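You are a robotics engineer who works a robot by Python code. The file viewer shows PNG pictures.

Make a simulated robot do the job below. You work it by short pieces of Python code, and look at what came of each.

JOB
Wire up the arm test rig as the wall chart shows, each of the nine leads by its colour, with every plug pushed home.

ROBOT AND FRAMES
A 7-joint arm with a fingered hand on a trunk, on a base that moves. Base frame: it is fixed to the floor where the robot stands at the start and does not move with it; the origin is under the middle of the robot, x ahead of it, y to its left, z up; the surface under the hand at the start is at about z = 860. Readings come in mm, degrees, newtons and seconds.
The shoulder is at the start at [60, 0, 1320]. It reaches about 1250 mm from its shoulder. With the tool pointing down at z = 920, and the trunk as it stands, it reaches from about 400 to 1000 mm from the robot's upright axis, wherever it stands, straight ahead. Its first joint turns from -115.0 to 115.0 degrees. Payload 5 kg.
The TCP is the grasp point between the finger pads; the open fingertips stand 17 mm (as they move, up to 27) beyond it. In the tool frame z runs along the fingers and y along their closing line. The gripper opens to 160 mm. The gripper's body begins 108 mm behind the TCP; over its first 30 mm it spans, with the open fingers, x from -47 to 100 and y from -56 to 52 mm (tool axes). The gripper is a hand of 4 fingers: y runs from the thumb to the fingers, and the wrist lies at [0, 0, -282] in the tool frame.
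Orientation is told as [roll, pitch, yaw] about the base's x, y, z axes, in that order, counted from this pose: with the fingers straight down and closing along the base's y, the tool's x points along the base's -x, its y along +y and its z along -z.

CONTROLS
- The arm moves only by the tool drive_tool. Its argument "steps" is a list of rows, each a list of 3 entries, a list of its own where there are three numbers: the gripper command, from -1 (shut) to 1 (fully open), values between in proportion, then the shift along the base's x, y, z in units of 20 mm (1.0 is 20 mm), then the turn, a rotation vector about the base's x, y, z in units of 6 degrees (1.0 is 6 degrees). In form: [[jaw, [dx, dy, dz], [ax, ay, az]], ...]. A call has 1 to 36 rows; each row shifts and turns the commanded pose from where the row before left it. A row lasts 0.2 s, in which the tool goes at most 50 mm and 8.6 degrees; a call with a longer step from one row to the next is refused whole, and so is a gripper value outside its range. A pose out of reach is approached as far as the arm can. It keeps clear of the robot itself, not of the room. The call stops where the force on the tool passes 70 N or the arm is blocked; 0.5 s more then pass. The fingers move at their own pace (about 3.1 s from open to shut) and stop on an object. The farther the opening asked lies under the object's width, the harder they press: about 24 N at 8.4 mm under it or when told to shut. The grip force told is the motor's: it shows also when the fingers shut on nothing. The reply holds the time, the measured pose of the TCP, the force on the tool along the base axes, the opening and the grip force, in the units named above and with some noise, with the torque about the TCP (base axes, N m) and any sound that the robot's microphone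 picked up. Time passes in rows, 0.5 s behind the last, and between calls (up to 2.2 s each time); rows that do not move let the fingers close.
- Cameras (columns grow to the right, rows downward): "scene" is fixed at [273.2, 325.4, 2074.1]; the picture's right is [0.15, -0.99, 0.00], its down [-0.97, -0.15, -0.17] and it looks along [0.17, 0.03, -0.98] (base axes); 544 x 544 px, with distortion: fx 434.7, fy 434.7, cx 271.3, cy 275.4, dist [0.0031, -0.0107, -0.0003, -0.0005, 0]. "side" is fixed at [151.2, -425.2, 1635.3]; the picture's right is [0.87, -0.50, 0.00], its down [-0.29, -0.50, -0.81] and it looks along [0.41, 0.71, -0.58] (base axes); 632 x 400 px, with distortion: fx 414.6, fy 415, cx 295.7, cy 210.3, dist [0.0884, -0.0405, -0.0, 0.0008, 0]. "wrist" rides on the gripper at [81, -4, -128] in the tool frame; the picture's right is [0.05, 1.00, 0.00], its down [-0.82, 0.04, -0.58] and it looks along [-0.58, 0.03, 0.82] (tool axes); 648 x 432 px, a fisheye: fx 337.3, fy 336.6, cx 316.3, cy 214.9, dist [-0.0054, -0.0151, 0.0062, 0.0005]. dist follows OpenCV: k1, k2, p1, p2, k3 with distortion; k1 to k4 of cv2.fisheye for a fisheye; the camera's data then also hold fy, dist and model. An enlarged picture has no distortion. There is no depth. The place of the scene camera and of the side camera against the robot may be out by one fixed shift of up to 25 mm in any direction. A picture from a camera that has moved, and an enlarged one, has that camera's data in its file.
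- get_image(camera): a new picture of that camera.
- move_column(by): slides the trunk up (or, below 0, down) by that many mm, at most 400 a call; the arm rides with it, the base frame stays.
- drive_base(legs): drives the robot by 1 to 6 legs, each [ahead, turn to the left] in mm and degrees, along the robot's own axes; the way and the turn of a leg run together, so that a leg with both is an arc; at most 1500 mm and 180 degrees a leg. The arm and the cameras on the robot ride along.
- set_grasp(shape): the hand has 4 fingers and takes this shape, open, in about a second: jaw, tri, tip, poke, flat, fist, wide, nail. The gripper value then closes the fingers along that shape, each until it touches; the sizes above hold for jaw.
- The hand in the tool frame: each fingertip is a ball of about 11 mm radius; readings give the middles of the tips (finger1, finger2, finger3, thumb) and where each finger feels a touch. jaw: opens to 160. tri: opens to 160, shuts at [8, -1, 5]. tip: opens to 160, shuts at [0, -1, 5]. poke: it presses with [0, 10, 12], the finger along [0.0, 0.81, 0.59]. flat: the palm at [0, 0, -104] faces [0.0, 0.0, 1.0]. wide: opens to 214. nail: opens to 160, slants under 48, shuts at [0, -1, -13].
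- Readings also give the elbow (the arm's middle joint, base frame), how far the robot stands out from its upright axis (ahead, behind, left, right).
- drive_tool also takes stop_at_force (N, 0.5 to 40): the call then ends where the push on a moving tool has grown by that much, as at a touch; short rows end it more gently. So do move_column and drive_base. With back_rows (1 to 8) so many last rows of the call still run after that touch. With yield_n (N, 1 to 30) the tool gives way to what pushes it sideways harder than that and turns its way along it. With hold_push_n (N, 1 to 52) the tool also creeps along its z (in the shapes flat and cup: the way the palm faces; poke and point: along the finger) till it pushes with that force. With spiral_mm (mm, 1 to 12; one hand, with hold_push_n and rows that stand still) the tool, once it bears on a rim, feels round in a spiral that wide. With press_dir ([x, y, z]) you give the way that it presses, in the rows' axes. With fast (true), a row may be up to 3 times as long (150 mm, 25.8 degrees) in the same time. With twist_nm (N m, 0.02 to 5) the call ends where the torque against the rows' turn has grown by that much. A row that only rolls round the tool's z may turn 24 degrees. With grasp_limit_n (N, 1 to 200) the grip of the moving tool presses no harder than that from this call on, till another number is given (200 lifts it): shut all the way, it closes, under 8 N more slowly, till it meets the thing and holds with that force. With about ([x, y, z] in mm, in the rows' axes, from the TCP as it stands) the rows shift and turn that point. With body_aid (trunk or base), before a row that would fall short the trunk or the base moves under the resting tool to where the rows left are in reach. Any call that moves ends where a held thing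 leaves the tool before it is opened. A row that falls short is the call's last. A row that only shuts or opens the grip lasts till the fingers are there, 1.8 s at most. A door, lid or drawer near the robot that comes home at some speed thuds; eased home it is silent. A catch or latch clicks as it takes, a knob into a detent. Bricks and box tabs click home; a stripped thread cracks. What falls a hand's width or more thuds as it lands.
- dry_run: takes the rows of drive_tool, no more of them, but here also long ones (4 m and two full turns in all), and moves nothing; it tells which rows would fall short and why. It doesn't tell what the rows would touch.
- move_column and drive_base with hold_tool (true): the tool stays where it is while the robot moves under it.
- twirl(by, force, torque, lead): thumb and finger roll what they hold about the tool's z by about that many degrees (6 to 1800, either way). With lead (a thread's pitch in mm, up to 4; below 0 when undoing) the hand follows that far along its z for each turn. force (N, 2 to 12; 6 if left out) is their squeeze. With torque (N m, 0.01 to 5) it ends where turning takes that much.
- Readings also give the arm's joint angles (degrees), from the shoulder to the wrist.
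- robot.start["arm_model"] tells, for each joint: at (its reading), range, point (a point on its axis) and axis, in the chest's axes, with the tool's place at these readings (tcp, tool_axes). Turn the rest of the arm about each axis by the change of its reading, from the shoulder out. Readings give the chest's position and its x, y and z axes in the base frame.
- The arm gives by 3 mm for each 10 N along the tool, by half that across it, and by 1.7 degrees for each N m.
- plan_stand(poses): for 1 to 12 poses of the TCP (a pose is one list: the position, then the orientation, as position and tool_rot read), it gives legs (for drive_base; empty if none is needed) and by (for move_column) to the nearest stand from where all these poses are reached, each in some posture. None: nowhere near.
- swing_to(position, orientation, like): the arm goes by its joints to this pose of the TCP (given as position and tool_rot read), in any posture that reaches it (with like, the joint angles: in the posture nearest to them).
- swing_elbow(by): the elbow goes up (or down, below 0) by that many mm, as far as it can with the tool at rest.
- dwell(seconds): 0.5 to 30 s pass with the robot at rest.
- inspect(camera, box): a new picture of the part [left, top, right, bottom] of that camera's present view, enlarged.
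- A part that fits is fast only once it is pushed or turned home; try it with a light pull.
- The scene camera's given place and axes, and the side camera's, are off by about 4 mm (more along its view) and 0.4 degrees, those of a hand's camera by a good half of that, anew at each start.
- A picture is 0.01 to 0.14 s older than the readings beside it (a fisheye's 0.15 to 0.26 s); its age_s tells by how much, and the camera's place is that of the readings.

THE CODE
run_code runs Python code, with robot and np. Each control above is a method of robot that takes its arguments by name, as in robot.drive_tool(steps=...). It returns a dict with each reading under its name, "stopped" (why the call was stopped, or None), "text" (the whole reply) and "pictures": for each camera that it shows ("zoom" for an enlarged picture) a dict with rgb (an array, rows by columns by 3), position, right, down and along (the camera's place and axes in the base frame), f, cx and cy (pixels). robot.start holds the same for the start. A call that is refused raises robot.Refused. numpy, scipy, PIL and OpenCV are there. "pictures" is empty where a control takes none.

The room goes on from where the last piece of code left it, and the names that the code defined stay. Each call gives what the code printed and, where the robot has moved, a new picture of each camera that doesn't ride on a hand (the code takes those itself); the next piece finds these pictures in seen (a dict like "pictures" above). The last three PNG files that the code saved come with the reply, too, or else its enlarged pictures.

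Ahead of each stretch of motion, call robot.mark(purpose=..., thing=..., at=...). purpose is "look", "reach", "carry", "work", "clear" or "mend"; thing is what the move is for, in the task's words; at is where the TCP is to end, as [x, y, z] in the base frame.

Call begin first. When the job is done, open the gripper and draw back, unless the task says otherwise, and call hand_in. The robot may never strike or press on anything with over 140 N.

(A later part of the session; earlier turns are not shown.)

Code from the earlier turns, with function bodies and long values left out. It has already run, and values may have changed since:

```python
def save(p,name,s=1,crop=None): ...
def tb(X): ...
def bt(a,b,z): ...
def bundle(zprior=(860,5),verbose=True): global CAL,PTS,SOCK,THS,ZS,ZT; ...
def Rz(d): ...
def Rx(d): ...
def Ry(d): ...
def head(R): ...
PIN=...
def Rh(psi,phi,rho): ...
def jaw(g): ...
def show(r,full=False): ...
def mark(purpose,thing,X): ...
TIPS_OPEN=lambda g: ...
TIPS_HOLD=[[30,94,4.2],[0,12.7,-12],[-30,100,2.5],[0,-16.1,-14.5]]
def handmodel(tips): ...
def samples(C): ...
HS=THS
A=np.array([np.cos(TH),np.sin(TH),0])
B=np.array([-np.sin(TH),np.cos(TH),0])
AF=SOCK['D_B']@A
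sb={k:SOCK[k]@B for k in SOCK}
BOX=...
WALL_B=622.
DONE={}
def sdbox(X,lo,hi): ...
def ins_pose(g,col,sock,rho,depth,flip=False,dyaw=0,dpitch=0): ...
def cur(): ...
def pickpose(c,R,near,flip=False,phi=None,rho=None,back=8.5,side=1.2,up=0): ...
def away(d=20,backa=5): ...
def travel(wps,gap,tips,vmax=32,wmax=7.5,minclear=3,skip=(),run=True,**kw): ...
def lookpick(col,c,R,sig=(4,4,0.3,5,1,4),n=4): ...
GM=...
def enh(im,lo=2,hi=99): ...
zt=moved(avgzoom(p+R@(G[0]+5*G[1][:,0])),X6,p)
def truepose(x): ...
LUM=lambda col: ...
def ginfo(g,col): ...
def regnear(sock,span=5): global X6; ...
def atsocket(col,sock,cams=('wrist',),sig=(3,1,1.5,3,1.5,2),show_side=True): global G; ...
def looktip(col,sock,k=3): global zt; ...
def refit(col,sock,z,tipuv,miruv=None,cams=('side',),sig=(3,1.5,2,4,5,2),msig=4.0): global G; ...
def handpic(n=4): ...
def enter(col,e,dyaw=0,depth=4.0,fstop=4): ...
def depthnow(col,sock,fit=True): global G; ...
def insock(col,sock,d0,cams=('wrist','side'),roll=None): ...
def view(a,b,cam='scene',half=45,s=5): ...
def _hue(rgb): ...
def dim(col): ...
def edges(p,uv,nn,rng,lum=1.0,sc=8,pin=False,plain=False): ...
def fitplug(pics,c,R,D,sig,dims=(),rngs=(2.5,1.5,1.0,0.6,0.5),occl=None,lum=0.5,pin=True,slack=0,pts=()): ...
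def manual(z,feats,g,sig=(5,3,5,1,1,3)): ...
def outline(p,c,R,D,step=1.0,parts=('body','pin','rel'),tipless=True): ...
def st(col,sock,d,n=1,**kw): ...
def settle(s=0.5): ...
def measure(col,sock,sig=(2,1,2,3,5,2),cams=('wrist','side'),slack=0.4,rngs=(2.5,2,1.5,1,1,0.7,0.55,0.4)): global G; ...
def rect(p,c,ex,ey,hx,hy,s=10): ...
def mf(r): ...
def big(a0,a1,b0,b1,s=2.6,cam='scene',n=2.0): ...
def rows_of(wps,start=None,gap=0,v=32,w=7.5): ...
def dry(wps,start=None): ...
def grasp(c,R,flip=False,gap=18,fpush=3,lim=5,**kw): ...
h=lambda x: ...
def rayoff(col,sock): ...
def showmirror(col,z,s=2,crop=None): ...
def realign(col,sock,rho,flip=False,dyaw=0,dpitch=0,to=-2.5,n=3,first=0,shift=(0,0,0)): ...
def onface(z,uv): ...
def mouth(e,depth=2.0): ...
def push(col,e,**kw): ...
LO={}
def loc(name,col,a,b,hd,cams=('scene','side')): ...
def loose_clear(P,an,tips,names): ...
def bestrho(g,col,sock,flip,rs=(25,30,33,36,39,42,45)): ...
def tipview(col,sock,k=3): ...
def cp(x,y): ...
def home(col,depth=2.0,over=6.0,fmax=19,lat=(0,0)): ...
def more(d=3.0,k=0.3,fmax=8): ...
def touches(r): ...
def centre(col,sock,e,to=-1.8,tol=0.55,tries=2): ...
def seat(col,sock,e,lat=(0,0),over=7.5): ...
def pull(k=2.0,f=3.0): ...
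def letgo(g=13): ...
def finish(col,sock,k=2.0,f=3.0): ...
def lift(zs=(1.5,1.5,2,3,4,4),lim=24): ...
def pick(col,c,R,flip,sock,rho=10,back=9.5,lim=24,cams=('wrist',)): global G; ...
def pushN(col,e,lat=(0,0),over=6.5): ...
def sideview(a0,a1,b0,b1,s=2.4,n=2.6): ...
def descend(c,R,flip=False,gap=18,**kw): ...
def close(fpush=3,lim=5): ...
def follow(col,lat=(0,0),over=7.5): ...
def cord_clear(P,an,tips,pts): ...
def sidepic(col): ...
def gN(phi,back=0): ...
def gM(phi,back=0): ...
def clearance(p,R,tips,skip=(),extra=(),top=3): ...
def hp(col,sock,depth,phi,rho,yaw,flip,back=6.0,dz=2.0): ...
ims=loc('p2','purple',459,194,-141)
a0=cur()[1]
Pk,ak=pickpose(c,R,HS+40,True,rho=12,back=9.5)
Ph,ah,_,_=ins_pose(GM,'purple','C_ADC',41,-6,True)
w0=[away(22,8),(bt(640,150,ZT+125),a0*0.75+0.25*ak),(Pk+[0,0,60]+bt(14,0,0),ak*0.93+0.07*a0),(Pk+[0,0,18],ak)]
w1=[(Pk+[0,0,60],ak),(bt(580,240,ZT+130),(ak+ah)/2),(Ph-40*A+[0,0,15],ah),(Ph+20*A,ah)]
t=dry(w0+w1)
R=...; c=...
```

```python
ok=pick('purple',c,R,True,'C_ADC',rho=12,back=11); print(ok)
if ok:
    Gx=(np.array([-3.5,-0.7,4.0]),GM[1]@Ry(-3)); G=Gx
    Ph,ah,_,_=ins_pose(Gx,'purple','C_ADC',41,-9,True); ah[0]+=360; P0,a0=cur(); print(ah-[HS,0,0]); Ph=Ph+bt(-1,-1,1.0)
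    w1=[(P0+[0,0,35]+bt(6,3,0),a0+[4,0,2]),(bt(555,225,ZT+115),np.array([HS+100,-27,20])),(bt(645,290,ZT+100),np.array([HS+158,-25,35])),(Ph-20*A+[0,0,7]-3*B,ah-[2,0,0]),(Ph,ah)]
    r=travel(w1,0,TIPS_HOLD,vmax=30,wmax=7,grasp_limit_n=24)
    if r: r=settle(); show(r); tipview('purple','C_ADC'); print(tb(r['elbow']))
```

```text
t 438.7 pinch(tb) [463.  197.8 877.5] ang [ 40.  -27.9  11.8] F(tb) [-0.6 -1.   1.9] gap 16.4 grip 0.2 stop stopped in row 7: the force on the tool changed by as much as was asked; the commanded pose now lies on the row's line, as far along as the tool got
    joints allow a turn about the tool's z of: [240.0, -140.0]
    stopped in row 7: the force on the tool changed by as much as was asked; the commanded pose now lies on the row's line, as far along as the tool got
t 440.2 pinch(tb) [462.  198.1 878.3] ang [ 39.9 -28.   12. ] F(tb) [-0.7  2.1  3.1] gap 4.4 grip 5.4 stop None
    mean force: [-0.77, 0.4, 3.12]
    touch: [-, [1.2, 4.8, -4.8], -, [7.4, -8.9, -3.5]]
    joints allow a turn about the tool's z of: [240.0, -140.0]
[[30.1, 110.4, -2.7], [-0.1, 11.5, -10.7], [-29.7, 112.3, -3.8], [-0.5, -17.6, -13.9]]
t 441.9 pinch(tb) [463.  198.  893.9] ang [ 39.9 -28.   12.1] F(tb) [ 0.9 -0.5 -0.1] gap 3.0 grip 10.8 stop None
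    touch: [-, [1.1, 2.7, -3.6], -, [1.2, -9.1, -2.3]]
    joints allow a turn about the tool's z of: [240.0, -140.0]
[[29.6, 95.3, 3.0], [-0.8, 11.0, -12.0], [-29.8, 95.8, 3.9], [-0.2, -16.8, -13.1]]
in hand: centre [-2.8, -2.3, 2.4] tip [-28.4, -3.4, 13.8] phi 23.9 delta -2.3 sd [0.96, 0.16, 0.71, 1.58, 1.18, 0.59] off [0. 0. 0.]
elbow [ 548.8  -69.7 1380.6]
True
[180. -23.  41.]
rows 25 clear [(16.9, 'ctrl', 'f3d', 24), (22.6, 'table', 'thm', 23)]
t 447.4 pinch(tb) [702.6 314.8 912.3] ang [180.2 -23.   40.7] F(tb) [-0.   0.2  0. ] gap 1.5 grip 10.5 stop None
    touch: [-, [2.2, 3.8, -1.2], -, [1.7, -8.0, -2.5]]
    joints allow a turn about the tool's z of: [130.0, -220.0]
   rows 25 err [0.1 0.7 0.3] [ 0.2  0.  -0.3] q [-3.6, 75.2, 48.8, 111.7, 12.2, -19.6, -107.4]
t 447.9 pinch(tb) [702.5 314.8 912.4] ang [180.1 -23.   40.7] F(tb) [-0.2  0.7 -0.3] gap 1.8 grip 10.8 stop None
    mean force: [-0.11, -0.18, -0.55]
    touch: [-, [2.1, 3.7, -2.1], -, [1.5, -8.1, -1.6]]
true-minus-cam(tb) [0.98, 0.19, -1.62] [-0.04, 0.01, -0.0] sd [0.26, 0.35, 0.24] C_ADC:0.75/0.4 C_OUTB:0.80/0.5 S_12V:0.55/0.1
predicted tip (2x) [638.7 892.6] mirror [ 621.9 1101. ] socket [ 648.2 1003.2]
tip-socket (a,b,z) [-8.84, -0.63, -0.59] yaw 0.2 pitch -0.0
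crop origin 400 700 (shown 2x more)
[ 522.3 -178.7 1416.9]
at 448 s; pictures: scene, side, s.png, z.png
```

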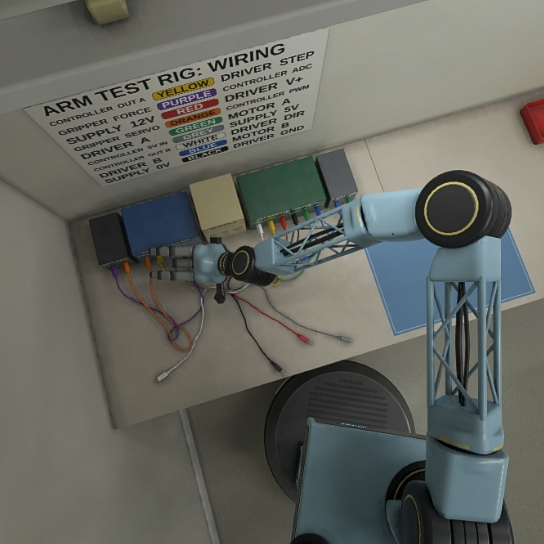

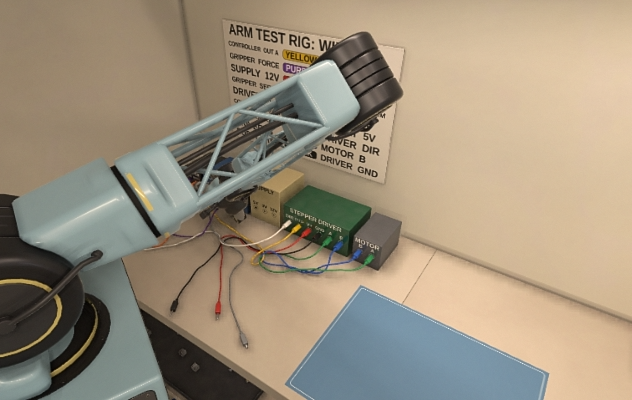

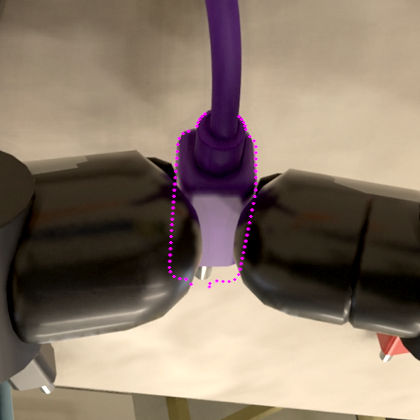

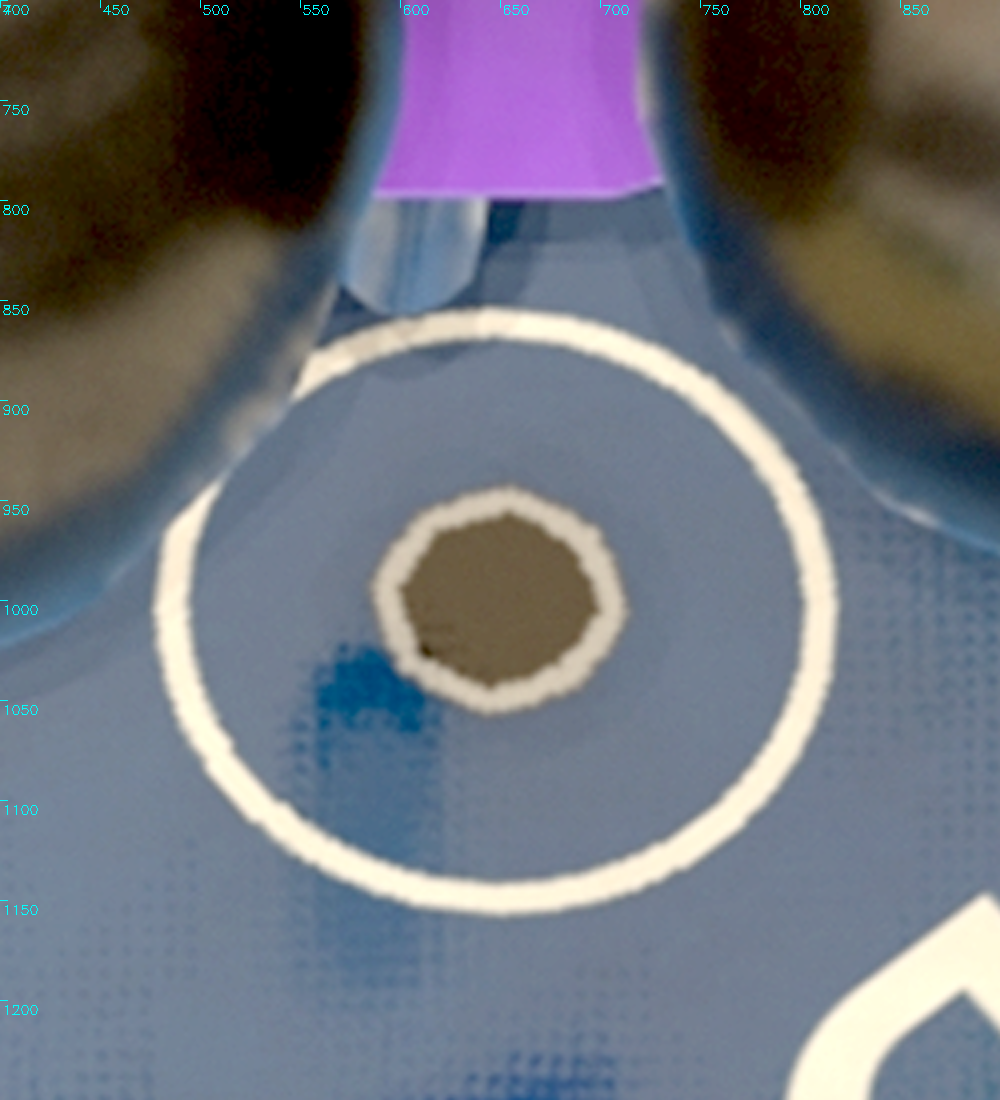

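```python
G=(np.array([-1.5,-1.5,4.0]),GM[1]@Ry(0))
e=refit('purple','C_ADC',zt,cp(406,240),cp(370,718),cams=(),sig=(3,1.5,3,4,6,3),msig=2.0)
```

```text
centre [-2.0, -1.9, 4.3] tip [-26.9, -2.5, 17.3] phi 27.6 delta -1.4 [0.23, 0.06, 0.18, 1.73, 0.29, 0.15] [0. 0. 0.]
tip-socket (a,b,z) [-10.16, -0.0, -4.14] yaw 2.1 pitch -4.4
at 448 s; pictures: z.png
```

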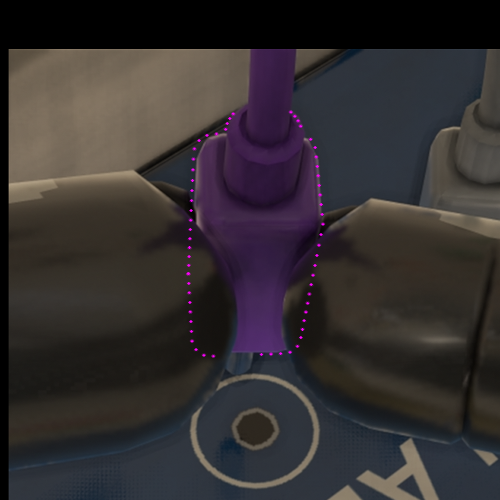

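```python
mark('work','purple plug into CONTROLLER ADC',SOCK['C_ADC']-20*A)
r=realign('purple','C_ADC',41,True,to=-3.5,n=3); tipview('purple','C_ADC')
```

```text
home clearance [(9.1, 'ctrl', 'f3d'), (18.8, 'table', 'thm'), (20.0, 'C_5VIN', 'f2d')] [-178.2  -28.8   41. ]
turn [ 2.1 -3.8 -2.1] shift [6.3 1.2 1.7]
t 449.0 pinch(tb) [707.5 315.  912.2] ang [181.4 -28.6  41.2] F(tb) [-0.3 -0.2  0.6] gap 1.8 grip 11.0 stop None
    mean force: [-0.27, 0.04, -0.08]
    touch: [-, [2.2, 4.1, -2.0], -, [2.2, -7.8, -1.5]]
    joints allow a turn about the tool's z of: [110.0, -210.0]
true-minus-cam(tb) [-0.82, 1.63, -1.9] [0.01, 0.01, 0.01] sd [2.16, 1.37, 0.89] C_OUTB:0.61/0.1
predicted tip (2x) [639.2 868. ] mirror [626.6 994.4] socket [627.1 920.9]
tip-socket (a,b,z) [-5.37, -0.21, 0.65] yaw -0.4 pitch -0.2
crop origin 400 600 (shown 2x more)
at 449 s; pictures: scene, side, z.png
```

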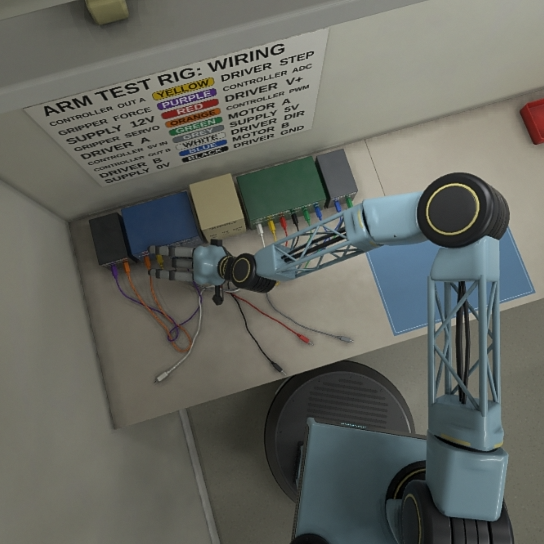

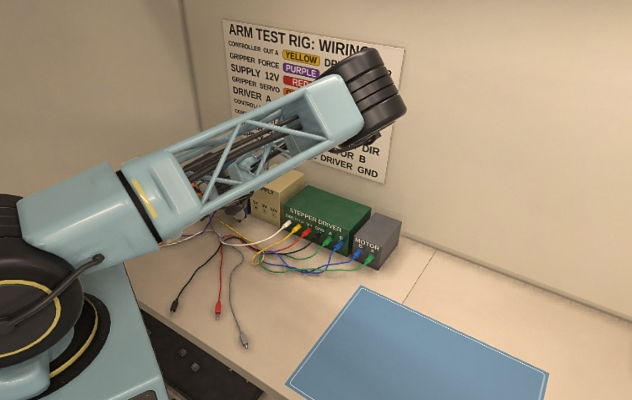

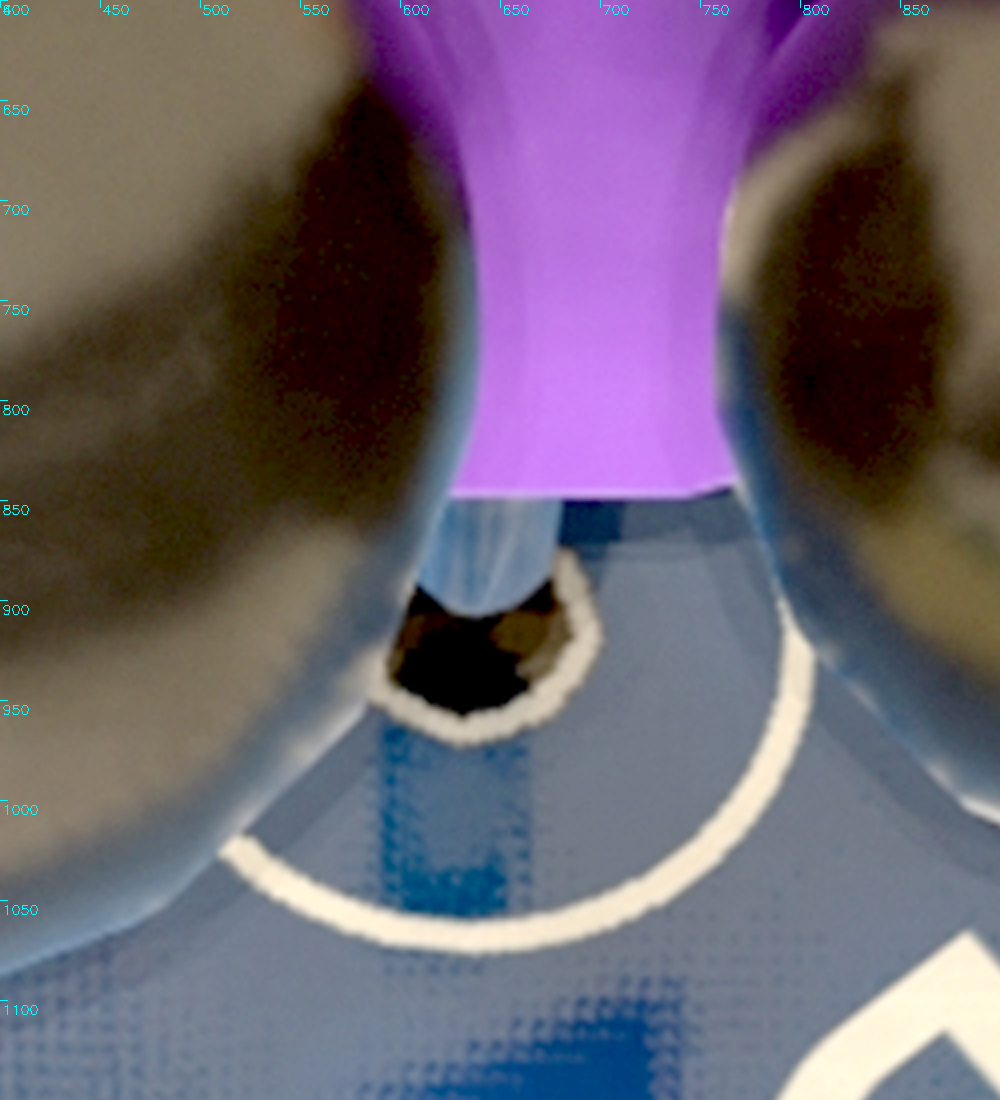

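```python
ok=pushN('purple',np.array([-2.4,0,-0.1]),lat=(-1.0,0.5),over=7.5); z=handpic(3); save(enh(z['rgb']),'z.png',1)
```

```text
t 450.4 pinch(tb) [710.7 315.5 913.2] ang [181.4 -28.6  41.2] F(tb) [-0.8 -0.2 -0.5] gap 1.8 grip 11.0 stop None
    mean force: [0.31, 0.08, -0.1]
    touch: [-, [2.0, 4.4, -2.0], -, [2.2, -7.8, -2.4]]
    joints allow a turn about the tool's z of: [110.0, -220.0]
   mean F(tb) [ 0.3 -0.1 -0.1]
t 452.4 pinch(tb) [729.  314.2 914.8] ang [181.7 -28.5  41.1] F(tb) [-12.3  -0.1  -0.9] gap 1.9 grip 24.7 stop None
    mean force: [-10.2, -5.67, -0.87]
    touch: [-, [1.8, 3.4, -2.5], -, [1.4, -8.0, -1.0]]
    joints allow a turn about the tool's z of: [120.0, -220.0]
    heard: snap
   mean F(tb) [-11.6  -0.8  -0.9]
SNAP
at 452 s; pictures: scene, side, z.png
```

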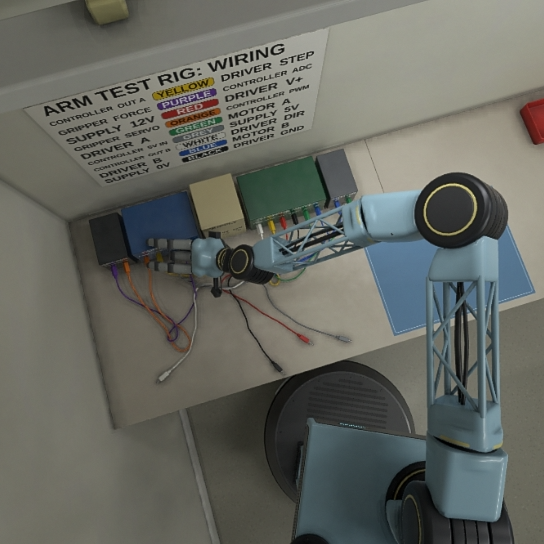

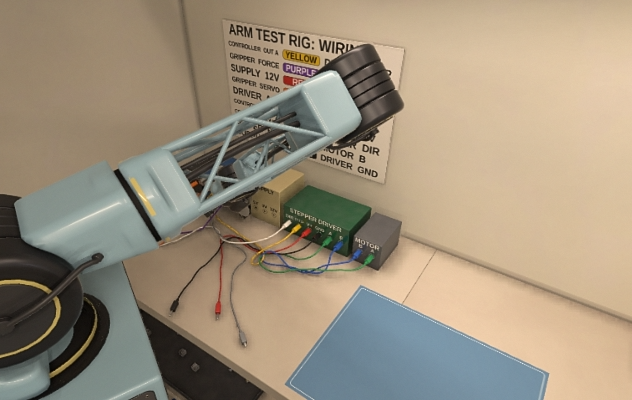

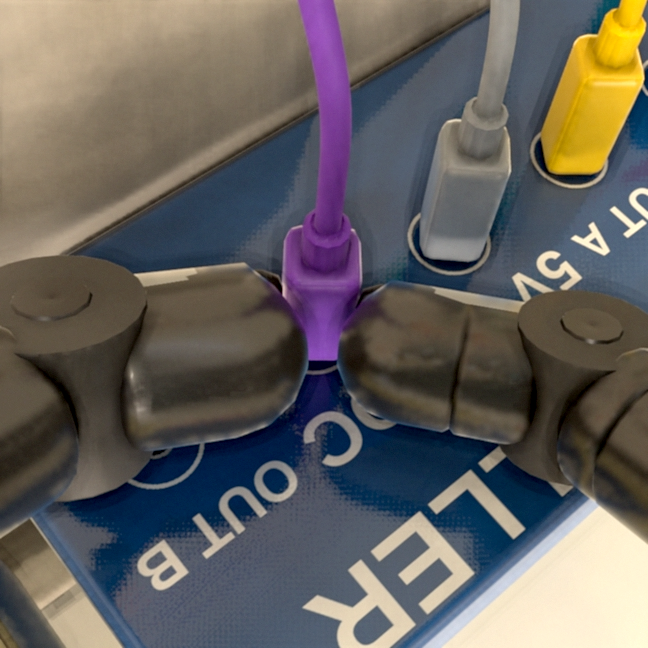

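```python
finish('purple','C_ADC',k=2.1,f=3)
save(big(310,770,-100,600,1.8,n=2.0),'z.png')
```

```text
pull: F [ 3.5  1.1 -1.6] moved -0.4 []
t 455.5 pinch(tb) [726.7 313.2 913.7] ang [181.7 -28.8  41.1] F(tb) [ 1.3 -0.2  0. ] gap 12.6 grip 0.0 stop None
    joints allow a turn about the tool's z of: [120.0, -220.0]
at 455 s; pictures: scene, side, z.png
```

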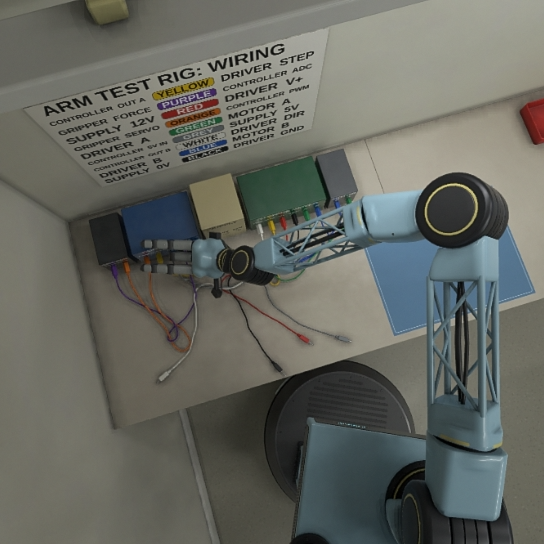

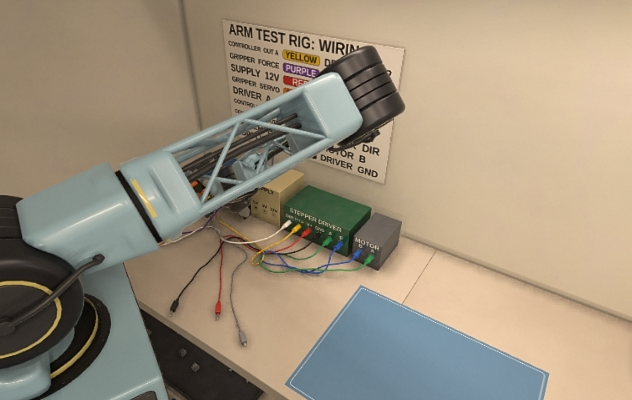

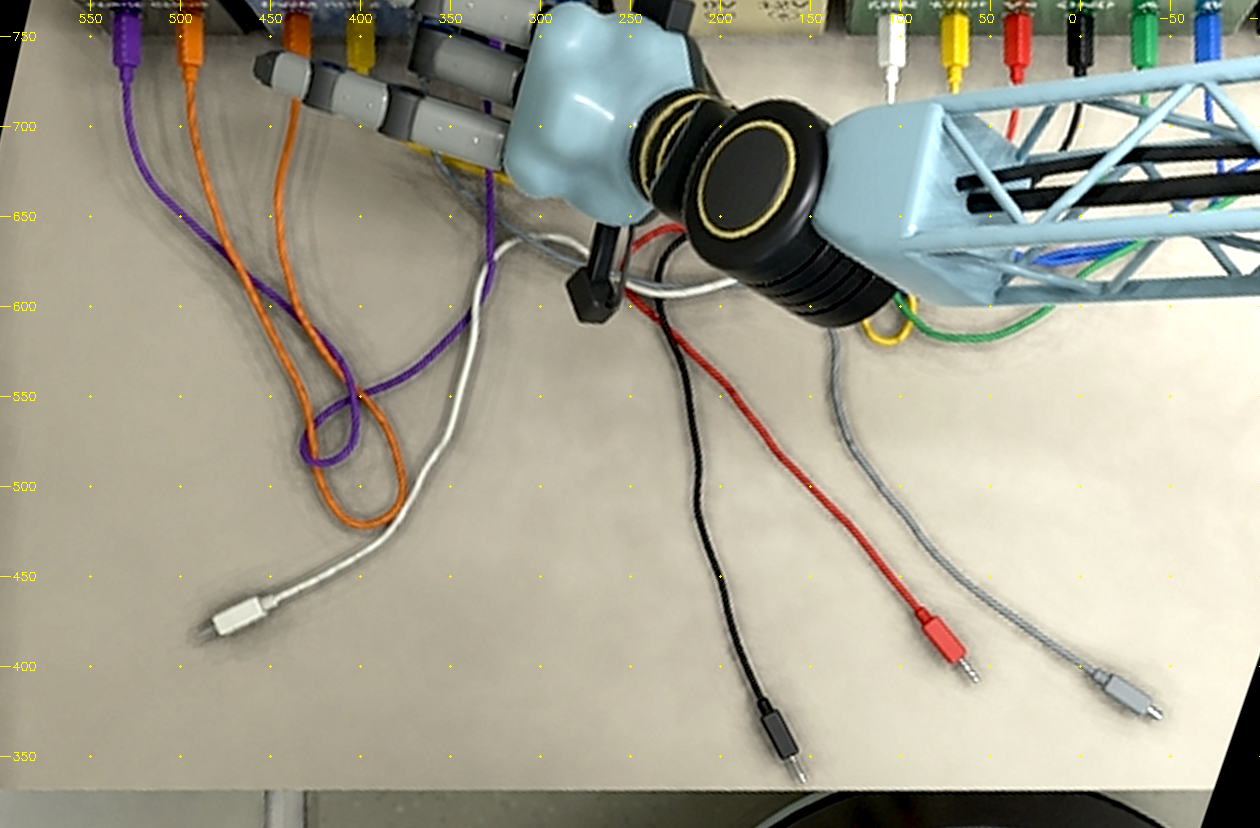

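```python
ims=loc('w2','white',428,468,117,('scene',)); save(np.hstack(ims),'s.png')
c,R=LO['w2']; a0=cur()[1]; R=Rz(head(R))
bestrho(GM,'white','C_OUTB',True,(38,41,44))
Pk,ak=pickpose(c,R,HS+297,True,rho=11,back=9.5); print(ak-[HS,0,0])
Ph,ah,_,_=ins_pose(GM,'white','C_OUTB',41,-6,True); ah[0]+=360
w0=[away(22,8),(bt(635,325,ZT+125),a0*0.8+0.2*ak),(bt(510,410,ZT+125),a0*0.3+0.7*ak),(Pk+[0,0,55]+bt(6,-4,0),ak*0.96+0.04*a0),(Pk+[0,0,18],ak)]
w1=[(Pk+[0,0,60],ak),(bt(560,400,ZT+130),(ak+ah)/2),(Ph-40*A+[0,0,15],ah),(Ph+20*A,ah)]
t=dry(w0+w1)
if t.startswith('every'):
    mark('reach','white plug',Pk)
    r=travel(w0,lambda f,q:13+5*min(1,max(0,3*f-0.6)),TIPS_OPEN(18),skip=('C_ADC',))
    if r: r=settle(); c,R,im=lookpick('white',c,R); save(enh(im),'z.png'); print(tb(r['elbow']))
```

```text
white [427.5 466.5 865.3] heading 115.5 pitch 0.0 roll -1.8 sd [0.2, 0.09, 0.5, 1.11, 1.44, 0.27]
38 [(7.8, 'ctrl', 'f3d'), (11.3, 'supply', 'thd'), (16.3, 'C_ADC', 'f2d')] [(8.8, 'ctrl', 'thd')]
41 [(9.0, 'ctrl', 'thd'), (11.3, 'supply', 'thd'), (17.3, 'C_ADC', 'f2d')] [(8.8, 'ctrl', 'thd')]
44 [(9.0, 'ctrl', 'thd'), (11.4, 'supply', 'thd'), (15.7, 'table', 'thm')] [(8.8, 'ctrl', 'thd')]
[295.5 -28.   11. ]
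10 every row is in reach
fingertips at the last pose, as now bent (base frame): [[468.0, 650.0, 982.0], [531.0, 582.0, 920.0], [526.0, 657.0, 997.0], [542.0, 555.0, 898.0]]
rows 20 clear [(17.2, 'ctrl', 'thd', 0), (18.5, 'table', 'thd', 19)]
t 460.1 pinch(tb) [432.5 460.7 892.3] ang [295.4 -27.9  10.7] F(tb) [-0.5  0.3  0.5] gap 17.4 grip 0.2 stop None
    joints allow a turn about the tool's z of: [360.0, -50.0]
   rows 20 err [-0.2  2.2 -1.2] [-0.1  0.1 -0.3] q [-31.7, 68.3, 42.5, 107.0, -27.1, 23.3, -148.1]
wrist fit [426.1 463.5 864.9] heading 115.9 roll 2.9 shift [-1.5 -3.1 -0.4]
[ 525.7   59.6 1472.3]
at 461 s; pictures: scene, side, s.png, z.png
```

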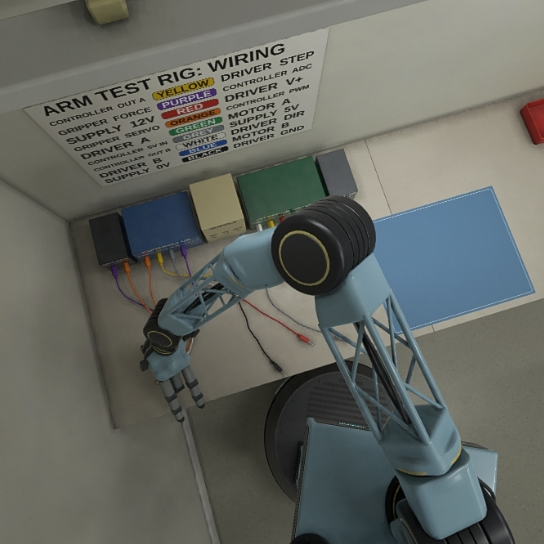

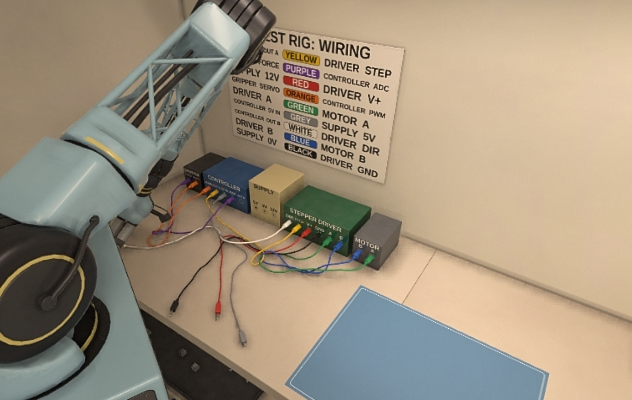

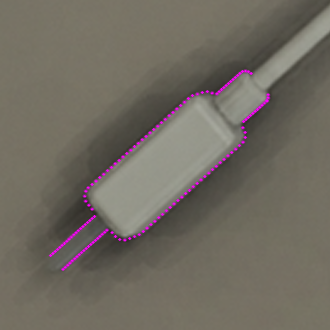

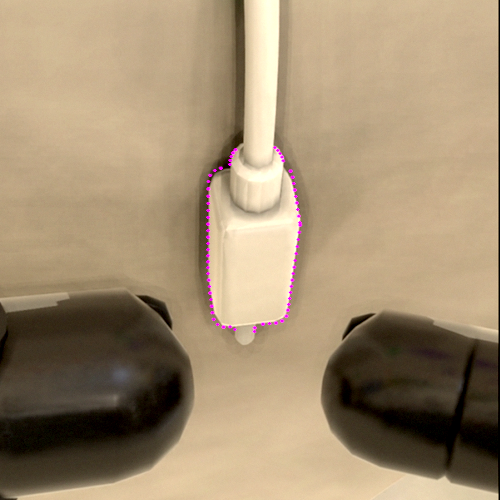

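```python
ok=pick('white',c,R,True,'C_OUTB',rho=10.5,back=9.5); print(ok)
if ok:
    Gx=(np.array([-3.3,-0.8,3.8]),GM[1]@Ry(-2)); G=Gx
    Ph,ah,_,_=ins_pose(Gx,'white','C_OUTB',41,-8,True); ah[0]+=360; P0,a0=cur(); print(ah-[HS,0,0]); Ph=Ph+bt(-1,-0.5,1.0)
    w1=[(P0+[0,0,35]+bt(6,-3,0),a0+[-4,0,2]),(bt(535,410,ZT+130),np.array([HS+245,-27,20])),(bt(640,315,ZT+105),np.array([HS+197,-25,35])),(Ph-20*A+[0,0,7]+3*B,ah+[2,0,0]),(Ph,ah)]
    r=travel(w1,0,TIPS_HOLD,vmax=30,wmax=7,grasp_limit_n=24)
    if r: r=settle(); show(r); tipview('white','C_OUTB'); print(tb(r['elbow']))
```

```text
t 462.7 pinch(tb) [430.3 454.2 876.4] ang [295.6 -27.8  10.6] F(tb) [-0.7  0.1  3. ] gap 17.8 grip 0.0 stop stopped in row 8: the force on the tool changed by as much as was asked; the commanded pose now lies on the row's line, as far along as the tool got
    touch: [-, -, -, [7.5, -21.3, -3.5]]
    joints allow a turn about the tool's z of: [360.0, -50.0]
    stopped in row 8: the force on the tool changed by as much as was asked; the commanded pose now lies on the row's line, as far along as the tool got
t 464.9 pinch(tb) [430.3 454.6 875.9] ang [295.8 -27.8  10.9] F(tb) [-0.7 -0.8  4.1] gap 7.1 grip 5.3 stop None
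    mean force: [-0.41, 0.03, 2.96]
    touch: [[35.1, 100.8, 9.1], [2.4, 5.1, -7.5], -, [5.9, -9.4, -4.2]]
    joints allow a turn about the tool's z of: [360.0, -50.0]
[[30.3, 103.2, 1.1], [0.6, 13.0, -11.9], [-30.7, 101.5, 0.6], [0.0, -17.3, -13.6]]
t 466.7 pinch(tb) [429.7 454.1 891.1] ang [295.9 -27.9  10.8] F(tb) [1.1 0.5 0.3] gap 4.3 grip 11.1 stop None
    touch: [-, [1.8, 4.9, -3.1], -, [0.4, -6.8, -2.8]]
    joints allow a turn about the tool's z of: [360.0, -50.0]
[[30.2, 92.9, 4.7], [0.4, 12.1, -12.0], [-29.7, 94.5, 4.9], [0.0, -16.1, -13.9]]
in hand: centre [-3.6, -1.0, 1.8] tip [-29.4, -1.5, 12.9] phi 23.2 delta -1.0 sd [0.97, 0.13, 0.59, 1.59, 0.64, 0.43] off [0. 0. 0.]
elbow [ 524.6   50.4 1470.2]
True
[180. -24.  41.]
rows 21 clear [(16.6, 'ctrl', 'f3d', 20), (20.7, 'table', 'f1d', 0)]
t 471.5 pinch(tb) [705.9 282.8 909.8] ang [180.2 -24.3  40.7] F(tb) [-0.2  0.2  0.6] gap 2.3 grip 11.2 stop None
    touch: [-, [1.0, 5.0, -1.7], -, [0.1, -6.9, -2.1]]
    joints allow a turn about the tool's z of: [140.0, -210.0]
   rows 21 err [ 2.5  1.9 -2. ] [ 0.2 -0.3 -0.3] q [-1.0, 74.9, 47.7, 113.0, 6.2, -19.9, -103.3]
t 472.0 pinch(tb) [705.8 282.8 910. ] ang [180.2 -24.3  40.7] F(tb) [-0.6  0.5 -0.7] gap 2.3 grip 10.7 stop None
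    mean force: [-0.31, -0.34, 0.22]
    touch: [-, [1.6, 5.3, -1.8], -, [0.2, -7.3, -2.1]]
true-minus-cam(tb) [1.02, -0.09, -0.18] [-0.09, 0.0, 0.03] sd [0.44, 0.3, 0.28] C_OUTB:0.54/0.2 S_5V:0.79/0.1
predicted tip (2x) [637.1 882.7] mirror [ 625.2 1031.4] socket [ 626.7 1001.3]
tip-socket (a,b,z) [-5.92, 1.52, -1.56] yaw -0.1 pitch 0.2
crop origin 400 700 (shown 2x more)
[ 513.3 -198.5 1417. ]
at 472 s; pictures: scene, side, s.png, z.png
```

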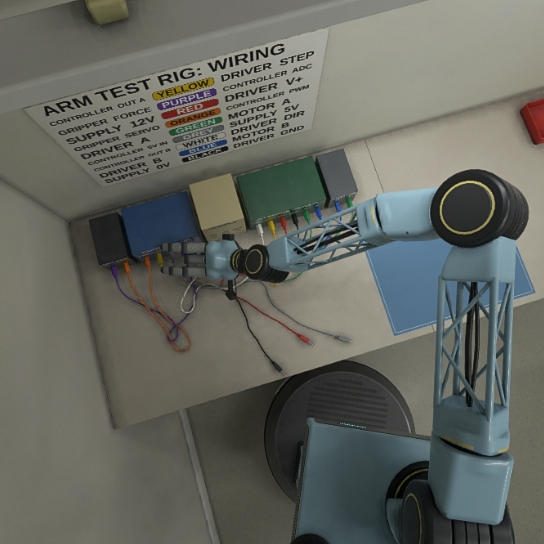

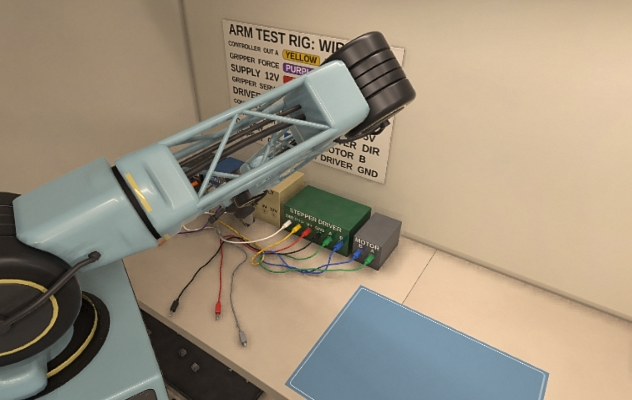

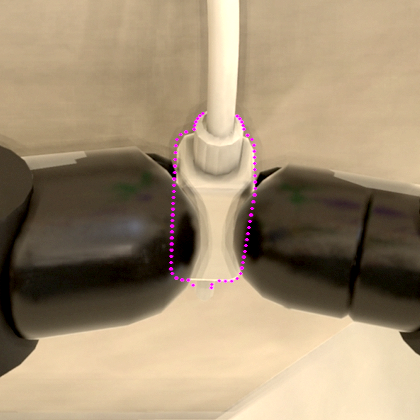

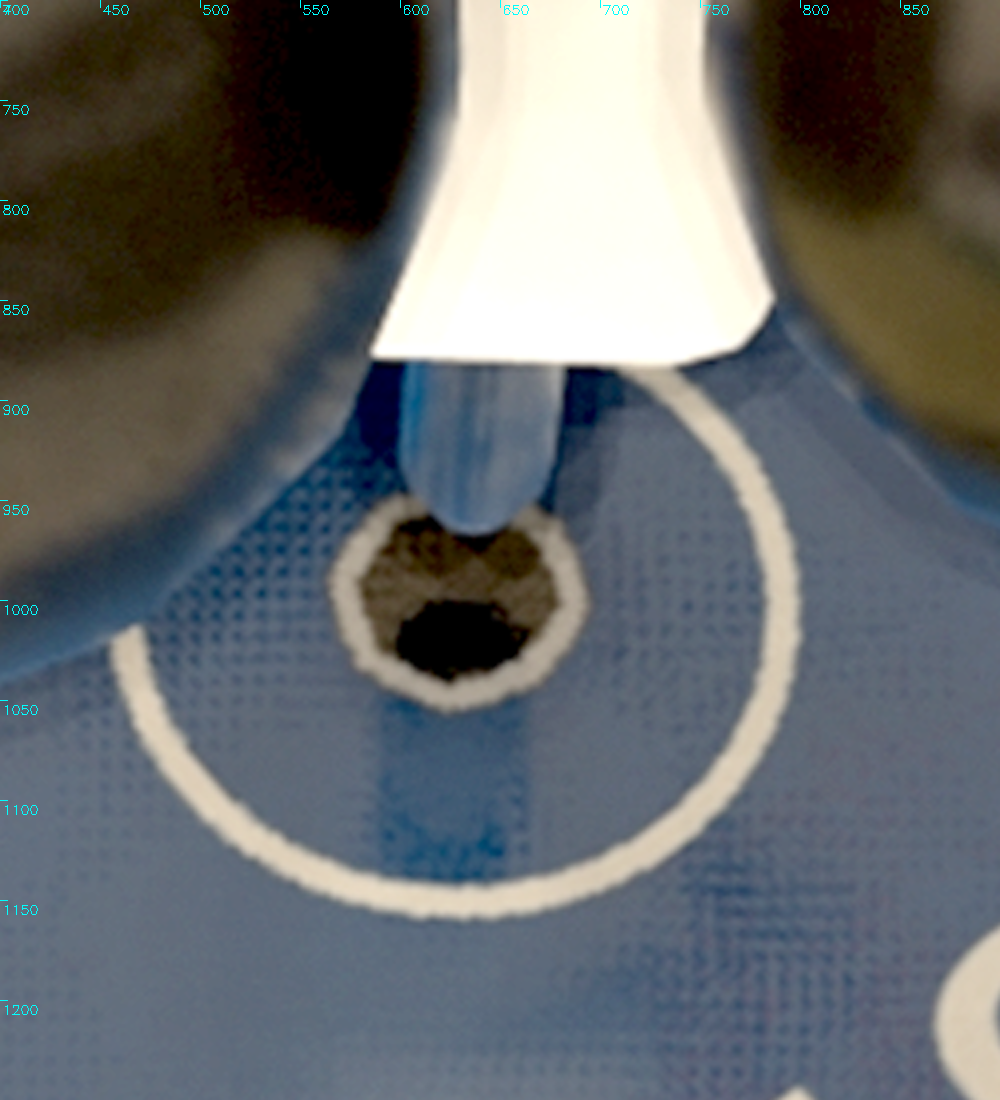

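```python
e=refit('white','C_OUTB',zt,cp(476,458),cp(458,675),cams=(),sig=(3,1.5,3,4,6,3),msig=2.0)
print('foot',tb(onface(zt,cp(467,567))-onface(zt,cp(458,600))),'ringreg',tb(onface(zt,cp(458,600))-SOCK['C_OUTB']))
```

```text
centre [-5.2, -0.4, 4.6] tip [-31.3, -0.7, 14.8] phi 21.2 delta -0.5 [0.23, 0.04, 0.17, 1.19, 0.26, 0.13] [0. 0. 0.]
tip-socket (a,b,z) [-3.92, 0.73, -0.43] yaw -2.2 pitch 2.0
foot [ 0.   0.7 -0.5] ringreg [0.  0.1 0. ]
at 472 s; pictures: z.png
```

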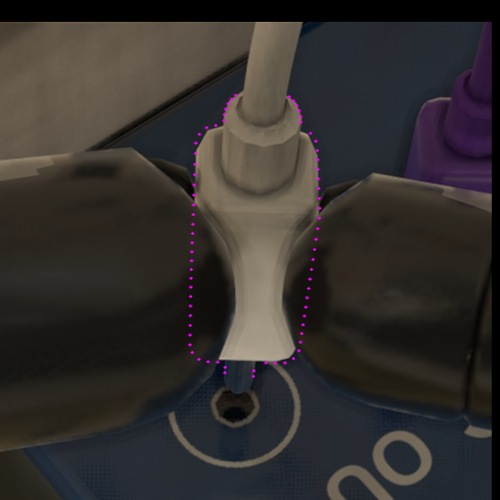

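```python
mark('work','white plug into CONTROLLER OUT B',SOCK['C_OUTB']-20*A)
ok=pushN('white',np.array([-3.9,0.6,-0.4]),lat=(-2.0,1.4),over=8); z=handpic(3); save(enh(z['rgb']),'z.png',1)
```

```text
t 473.6 pinch(tb) [709.3 280.9 911.4] ang [180.3 -24.3  40.7] F(tb) [ 0.1 -0.2  0.4] gap 2.3 grip 10.9 stop None
    mean force: [-0.27, -0.45, 0.15]
    touch: [-, [0.8, 4.8, -1.4], -, [0.2, -6.9, -2.1]]
    joints allow a turn about the tool's z of: [140.0, -210.0]
   mean F(tb) [-0.4 -0.3  0.1]
t 475.6 pinch(tb) [724.6 280.9 912.3] ang [180.  -24.1  40.8] F(tb) [-12.7   0.1  -2.1] gap 2.1 grip 24.4 stop None
    mean force: [-11.3, -5.05, -2.12]
    touch: [-, [1.0, 5.4, -2.2], -, [0.3, -7.8, -1.8]]
    joints allow a turn about the tool's z of: [150.0, -210.0]
    heard: snap
   mean F(tb) [-12.4   0.3  -2.1]
SNAP
at 476 s; pictures: scene, side, z.png
```

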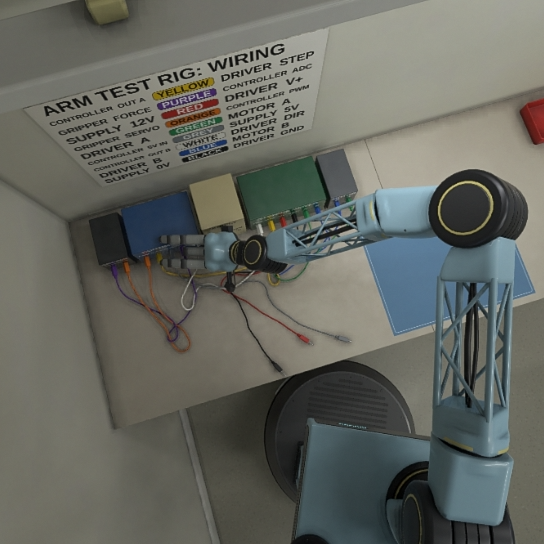

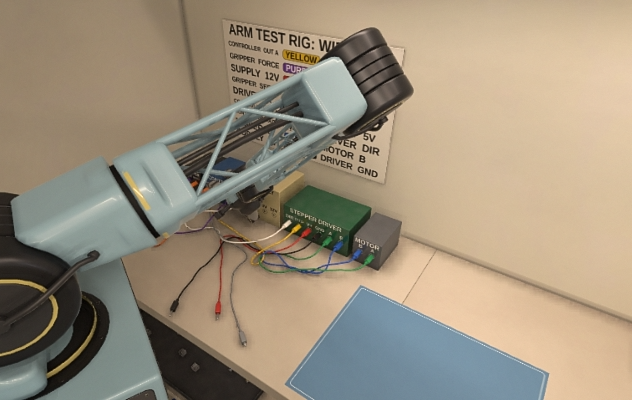

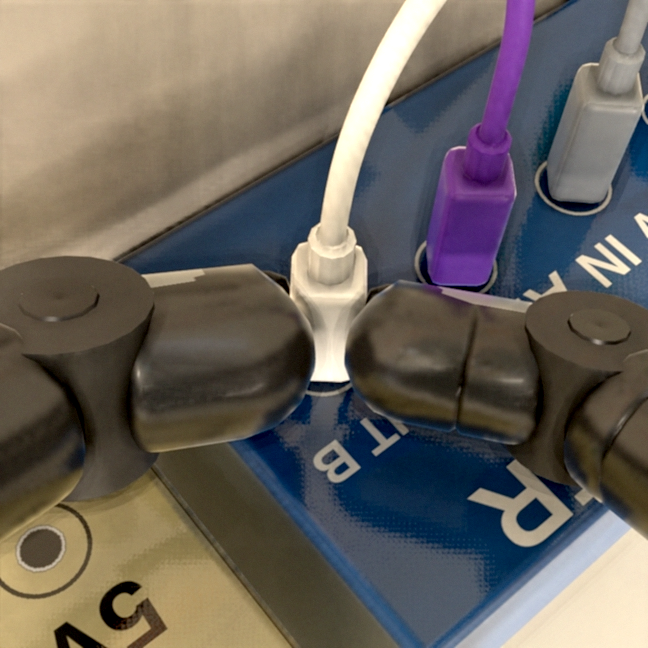

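```python
finish('white','C_OUTB',k=2.15,f=3)
ims=loc('g2','grey',384,-26,-126); save(np.hstack(ims),'s.png')
c,R=LO['g2']; a0=cur()[1]; R=Rz(head(R))
Pk,ak=pickpose(c,R,HS+54,True,rho=10.5,back=9.5,phi=30); print(ak-[HS,0,0])
Ph,ah,_,_=ins_pose(GM,'grey','S_5V',35,-6,True); ah[0]+=360
w0=[away(22,8),(bt(630,245,ZT+125),a0*0.82+0.18*ak),(bt(480,70,ZT+130),a0*0.3+0.7*ak),(Pk+[0,0,55]+bt(6,6,0),ak*0.96+0.04*a0),(Pk+[0,0,18],ak)]
w1=[(Pk+[0,0,60],ak),(bt(560,80,ZT+130),(ak+ah)/2),(Ph-40*A+[0,0,15],ah),(Ph+16*A,ah)]
t=dry(w0+w1)
if t.startswith('every') and np.linalg.norm((tb(c)-[384,-26,0])[:2])<5:
    mark('reach','grey plug',Pk)
    r=travel(w0,lambda f,q:13+5*min(1,max(0,3*f-0.6)),TIPS_OPEN(18),skip=('C_OUTB',))
    if r: r=settle(); c,R,im=lookpick('grey',c,R); save(enh(im),'z.png'); print(tb(r['elbow']))
```

```text
pull: F [ 1.5  1.7 -1.3] moved -0.2 []
t 478.4 pinch(tb) [722.9 279.4 912.2] ang [180.  -24.1  40.8] F(tb) [ 0.4 -0.3  0.9] gap 12.0 grip 0.1 stop None
    joints allow a turn about the tool's z of: [150.0, -210.0]
grey [383.9 -25.9 865.4] heading -124.1 pitch 2.2 roll 3.7 sd [0.16, 0.05, 0.26, 0.72, 0.89, 0.2]
[ 55.9 -30.   10.5]
11 every row is in reach
fingertips at the last pose, as now bent (base frame): [[492.0, 602.0, 969.0], [556.0, 530.0, 920.0], [547.0, 611.0, 992.0], [568.0, 502.0, 901.0]]
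rows 22 clear [(18.7, 'table', 'thd', 21), (21.6, 'supply', 'thd', 0)]
t 483.2 pinch(tb) [386.5 -16.8 893.6] ang [ 56.2 -30.5  10.6] F(tb) [-0.5  0.1  0. ] gap 17.2 grip 0.0 stop None
    joints allow a turn about the tool's z of: [210.0, -130.0]
   rows 22 err [-1.7  0.5  0. ] [ 0.3 -0.5  0.1] q [1.0, 72.3, 48.2, 135.6, 89.9, -76.1, -42.6]
wrist fit [381.4 -29.5 865.2] heading -123.1 roll 1.5 shift [-2.5 -3.6 -0.2]
[ 502.3 -209.  1439.4]
at 484 s; pictures: scene, side, s.png, z.png
```

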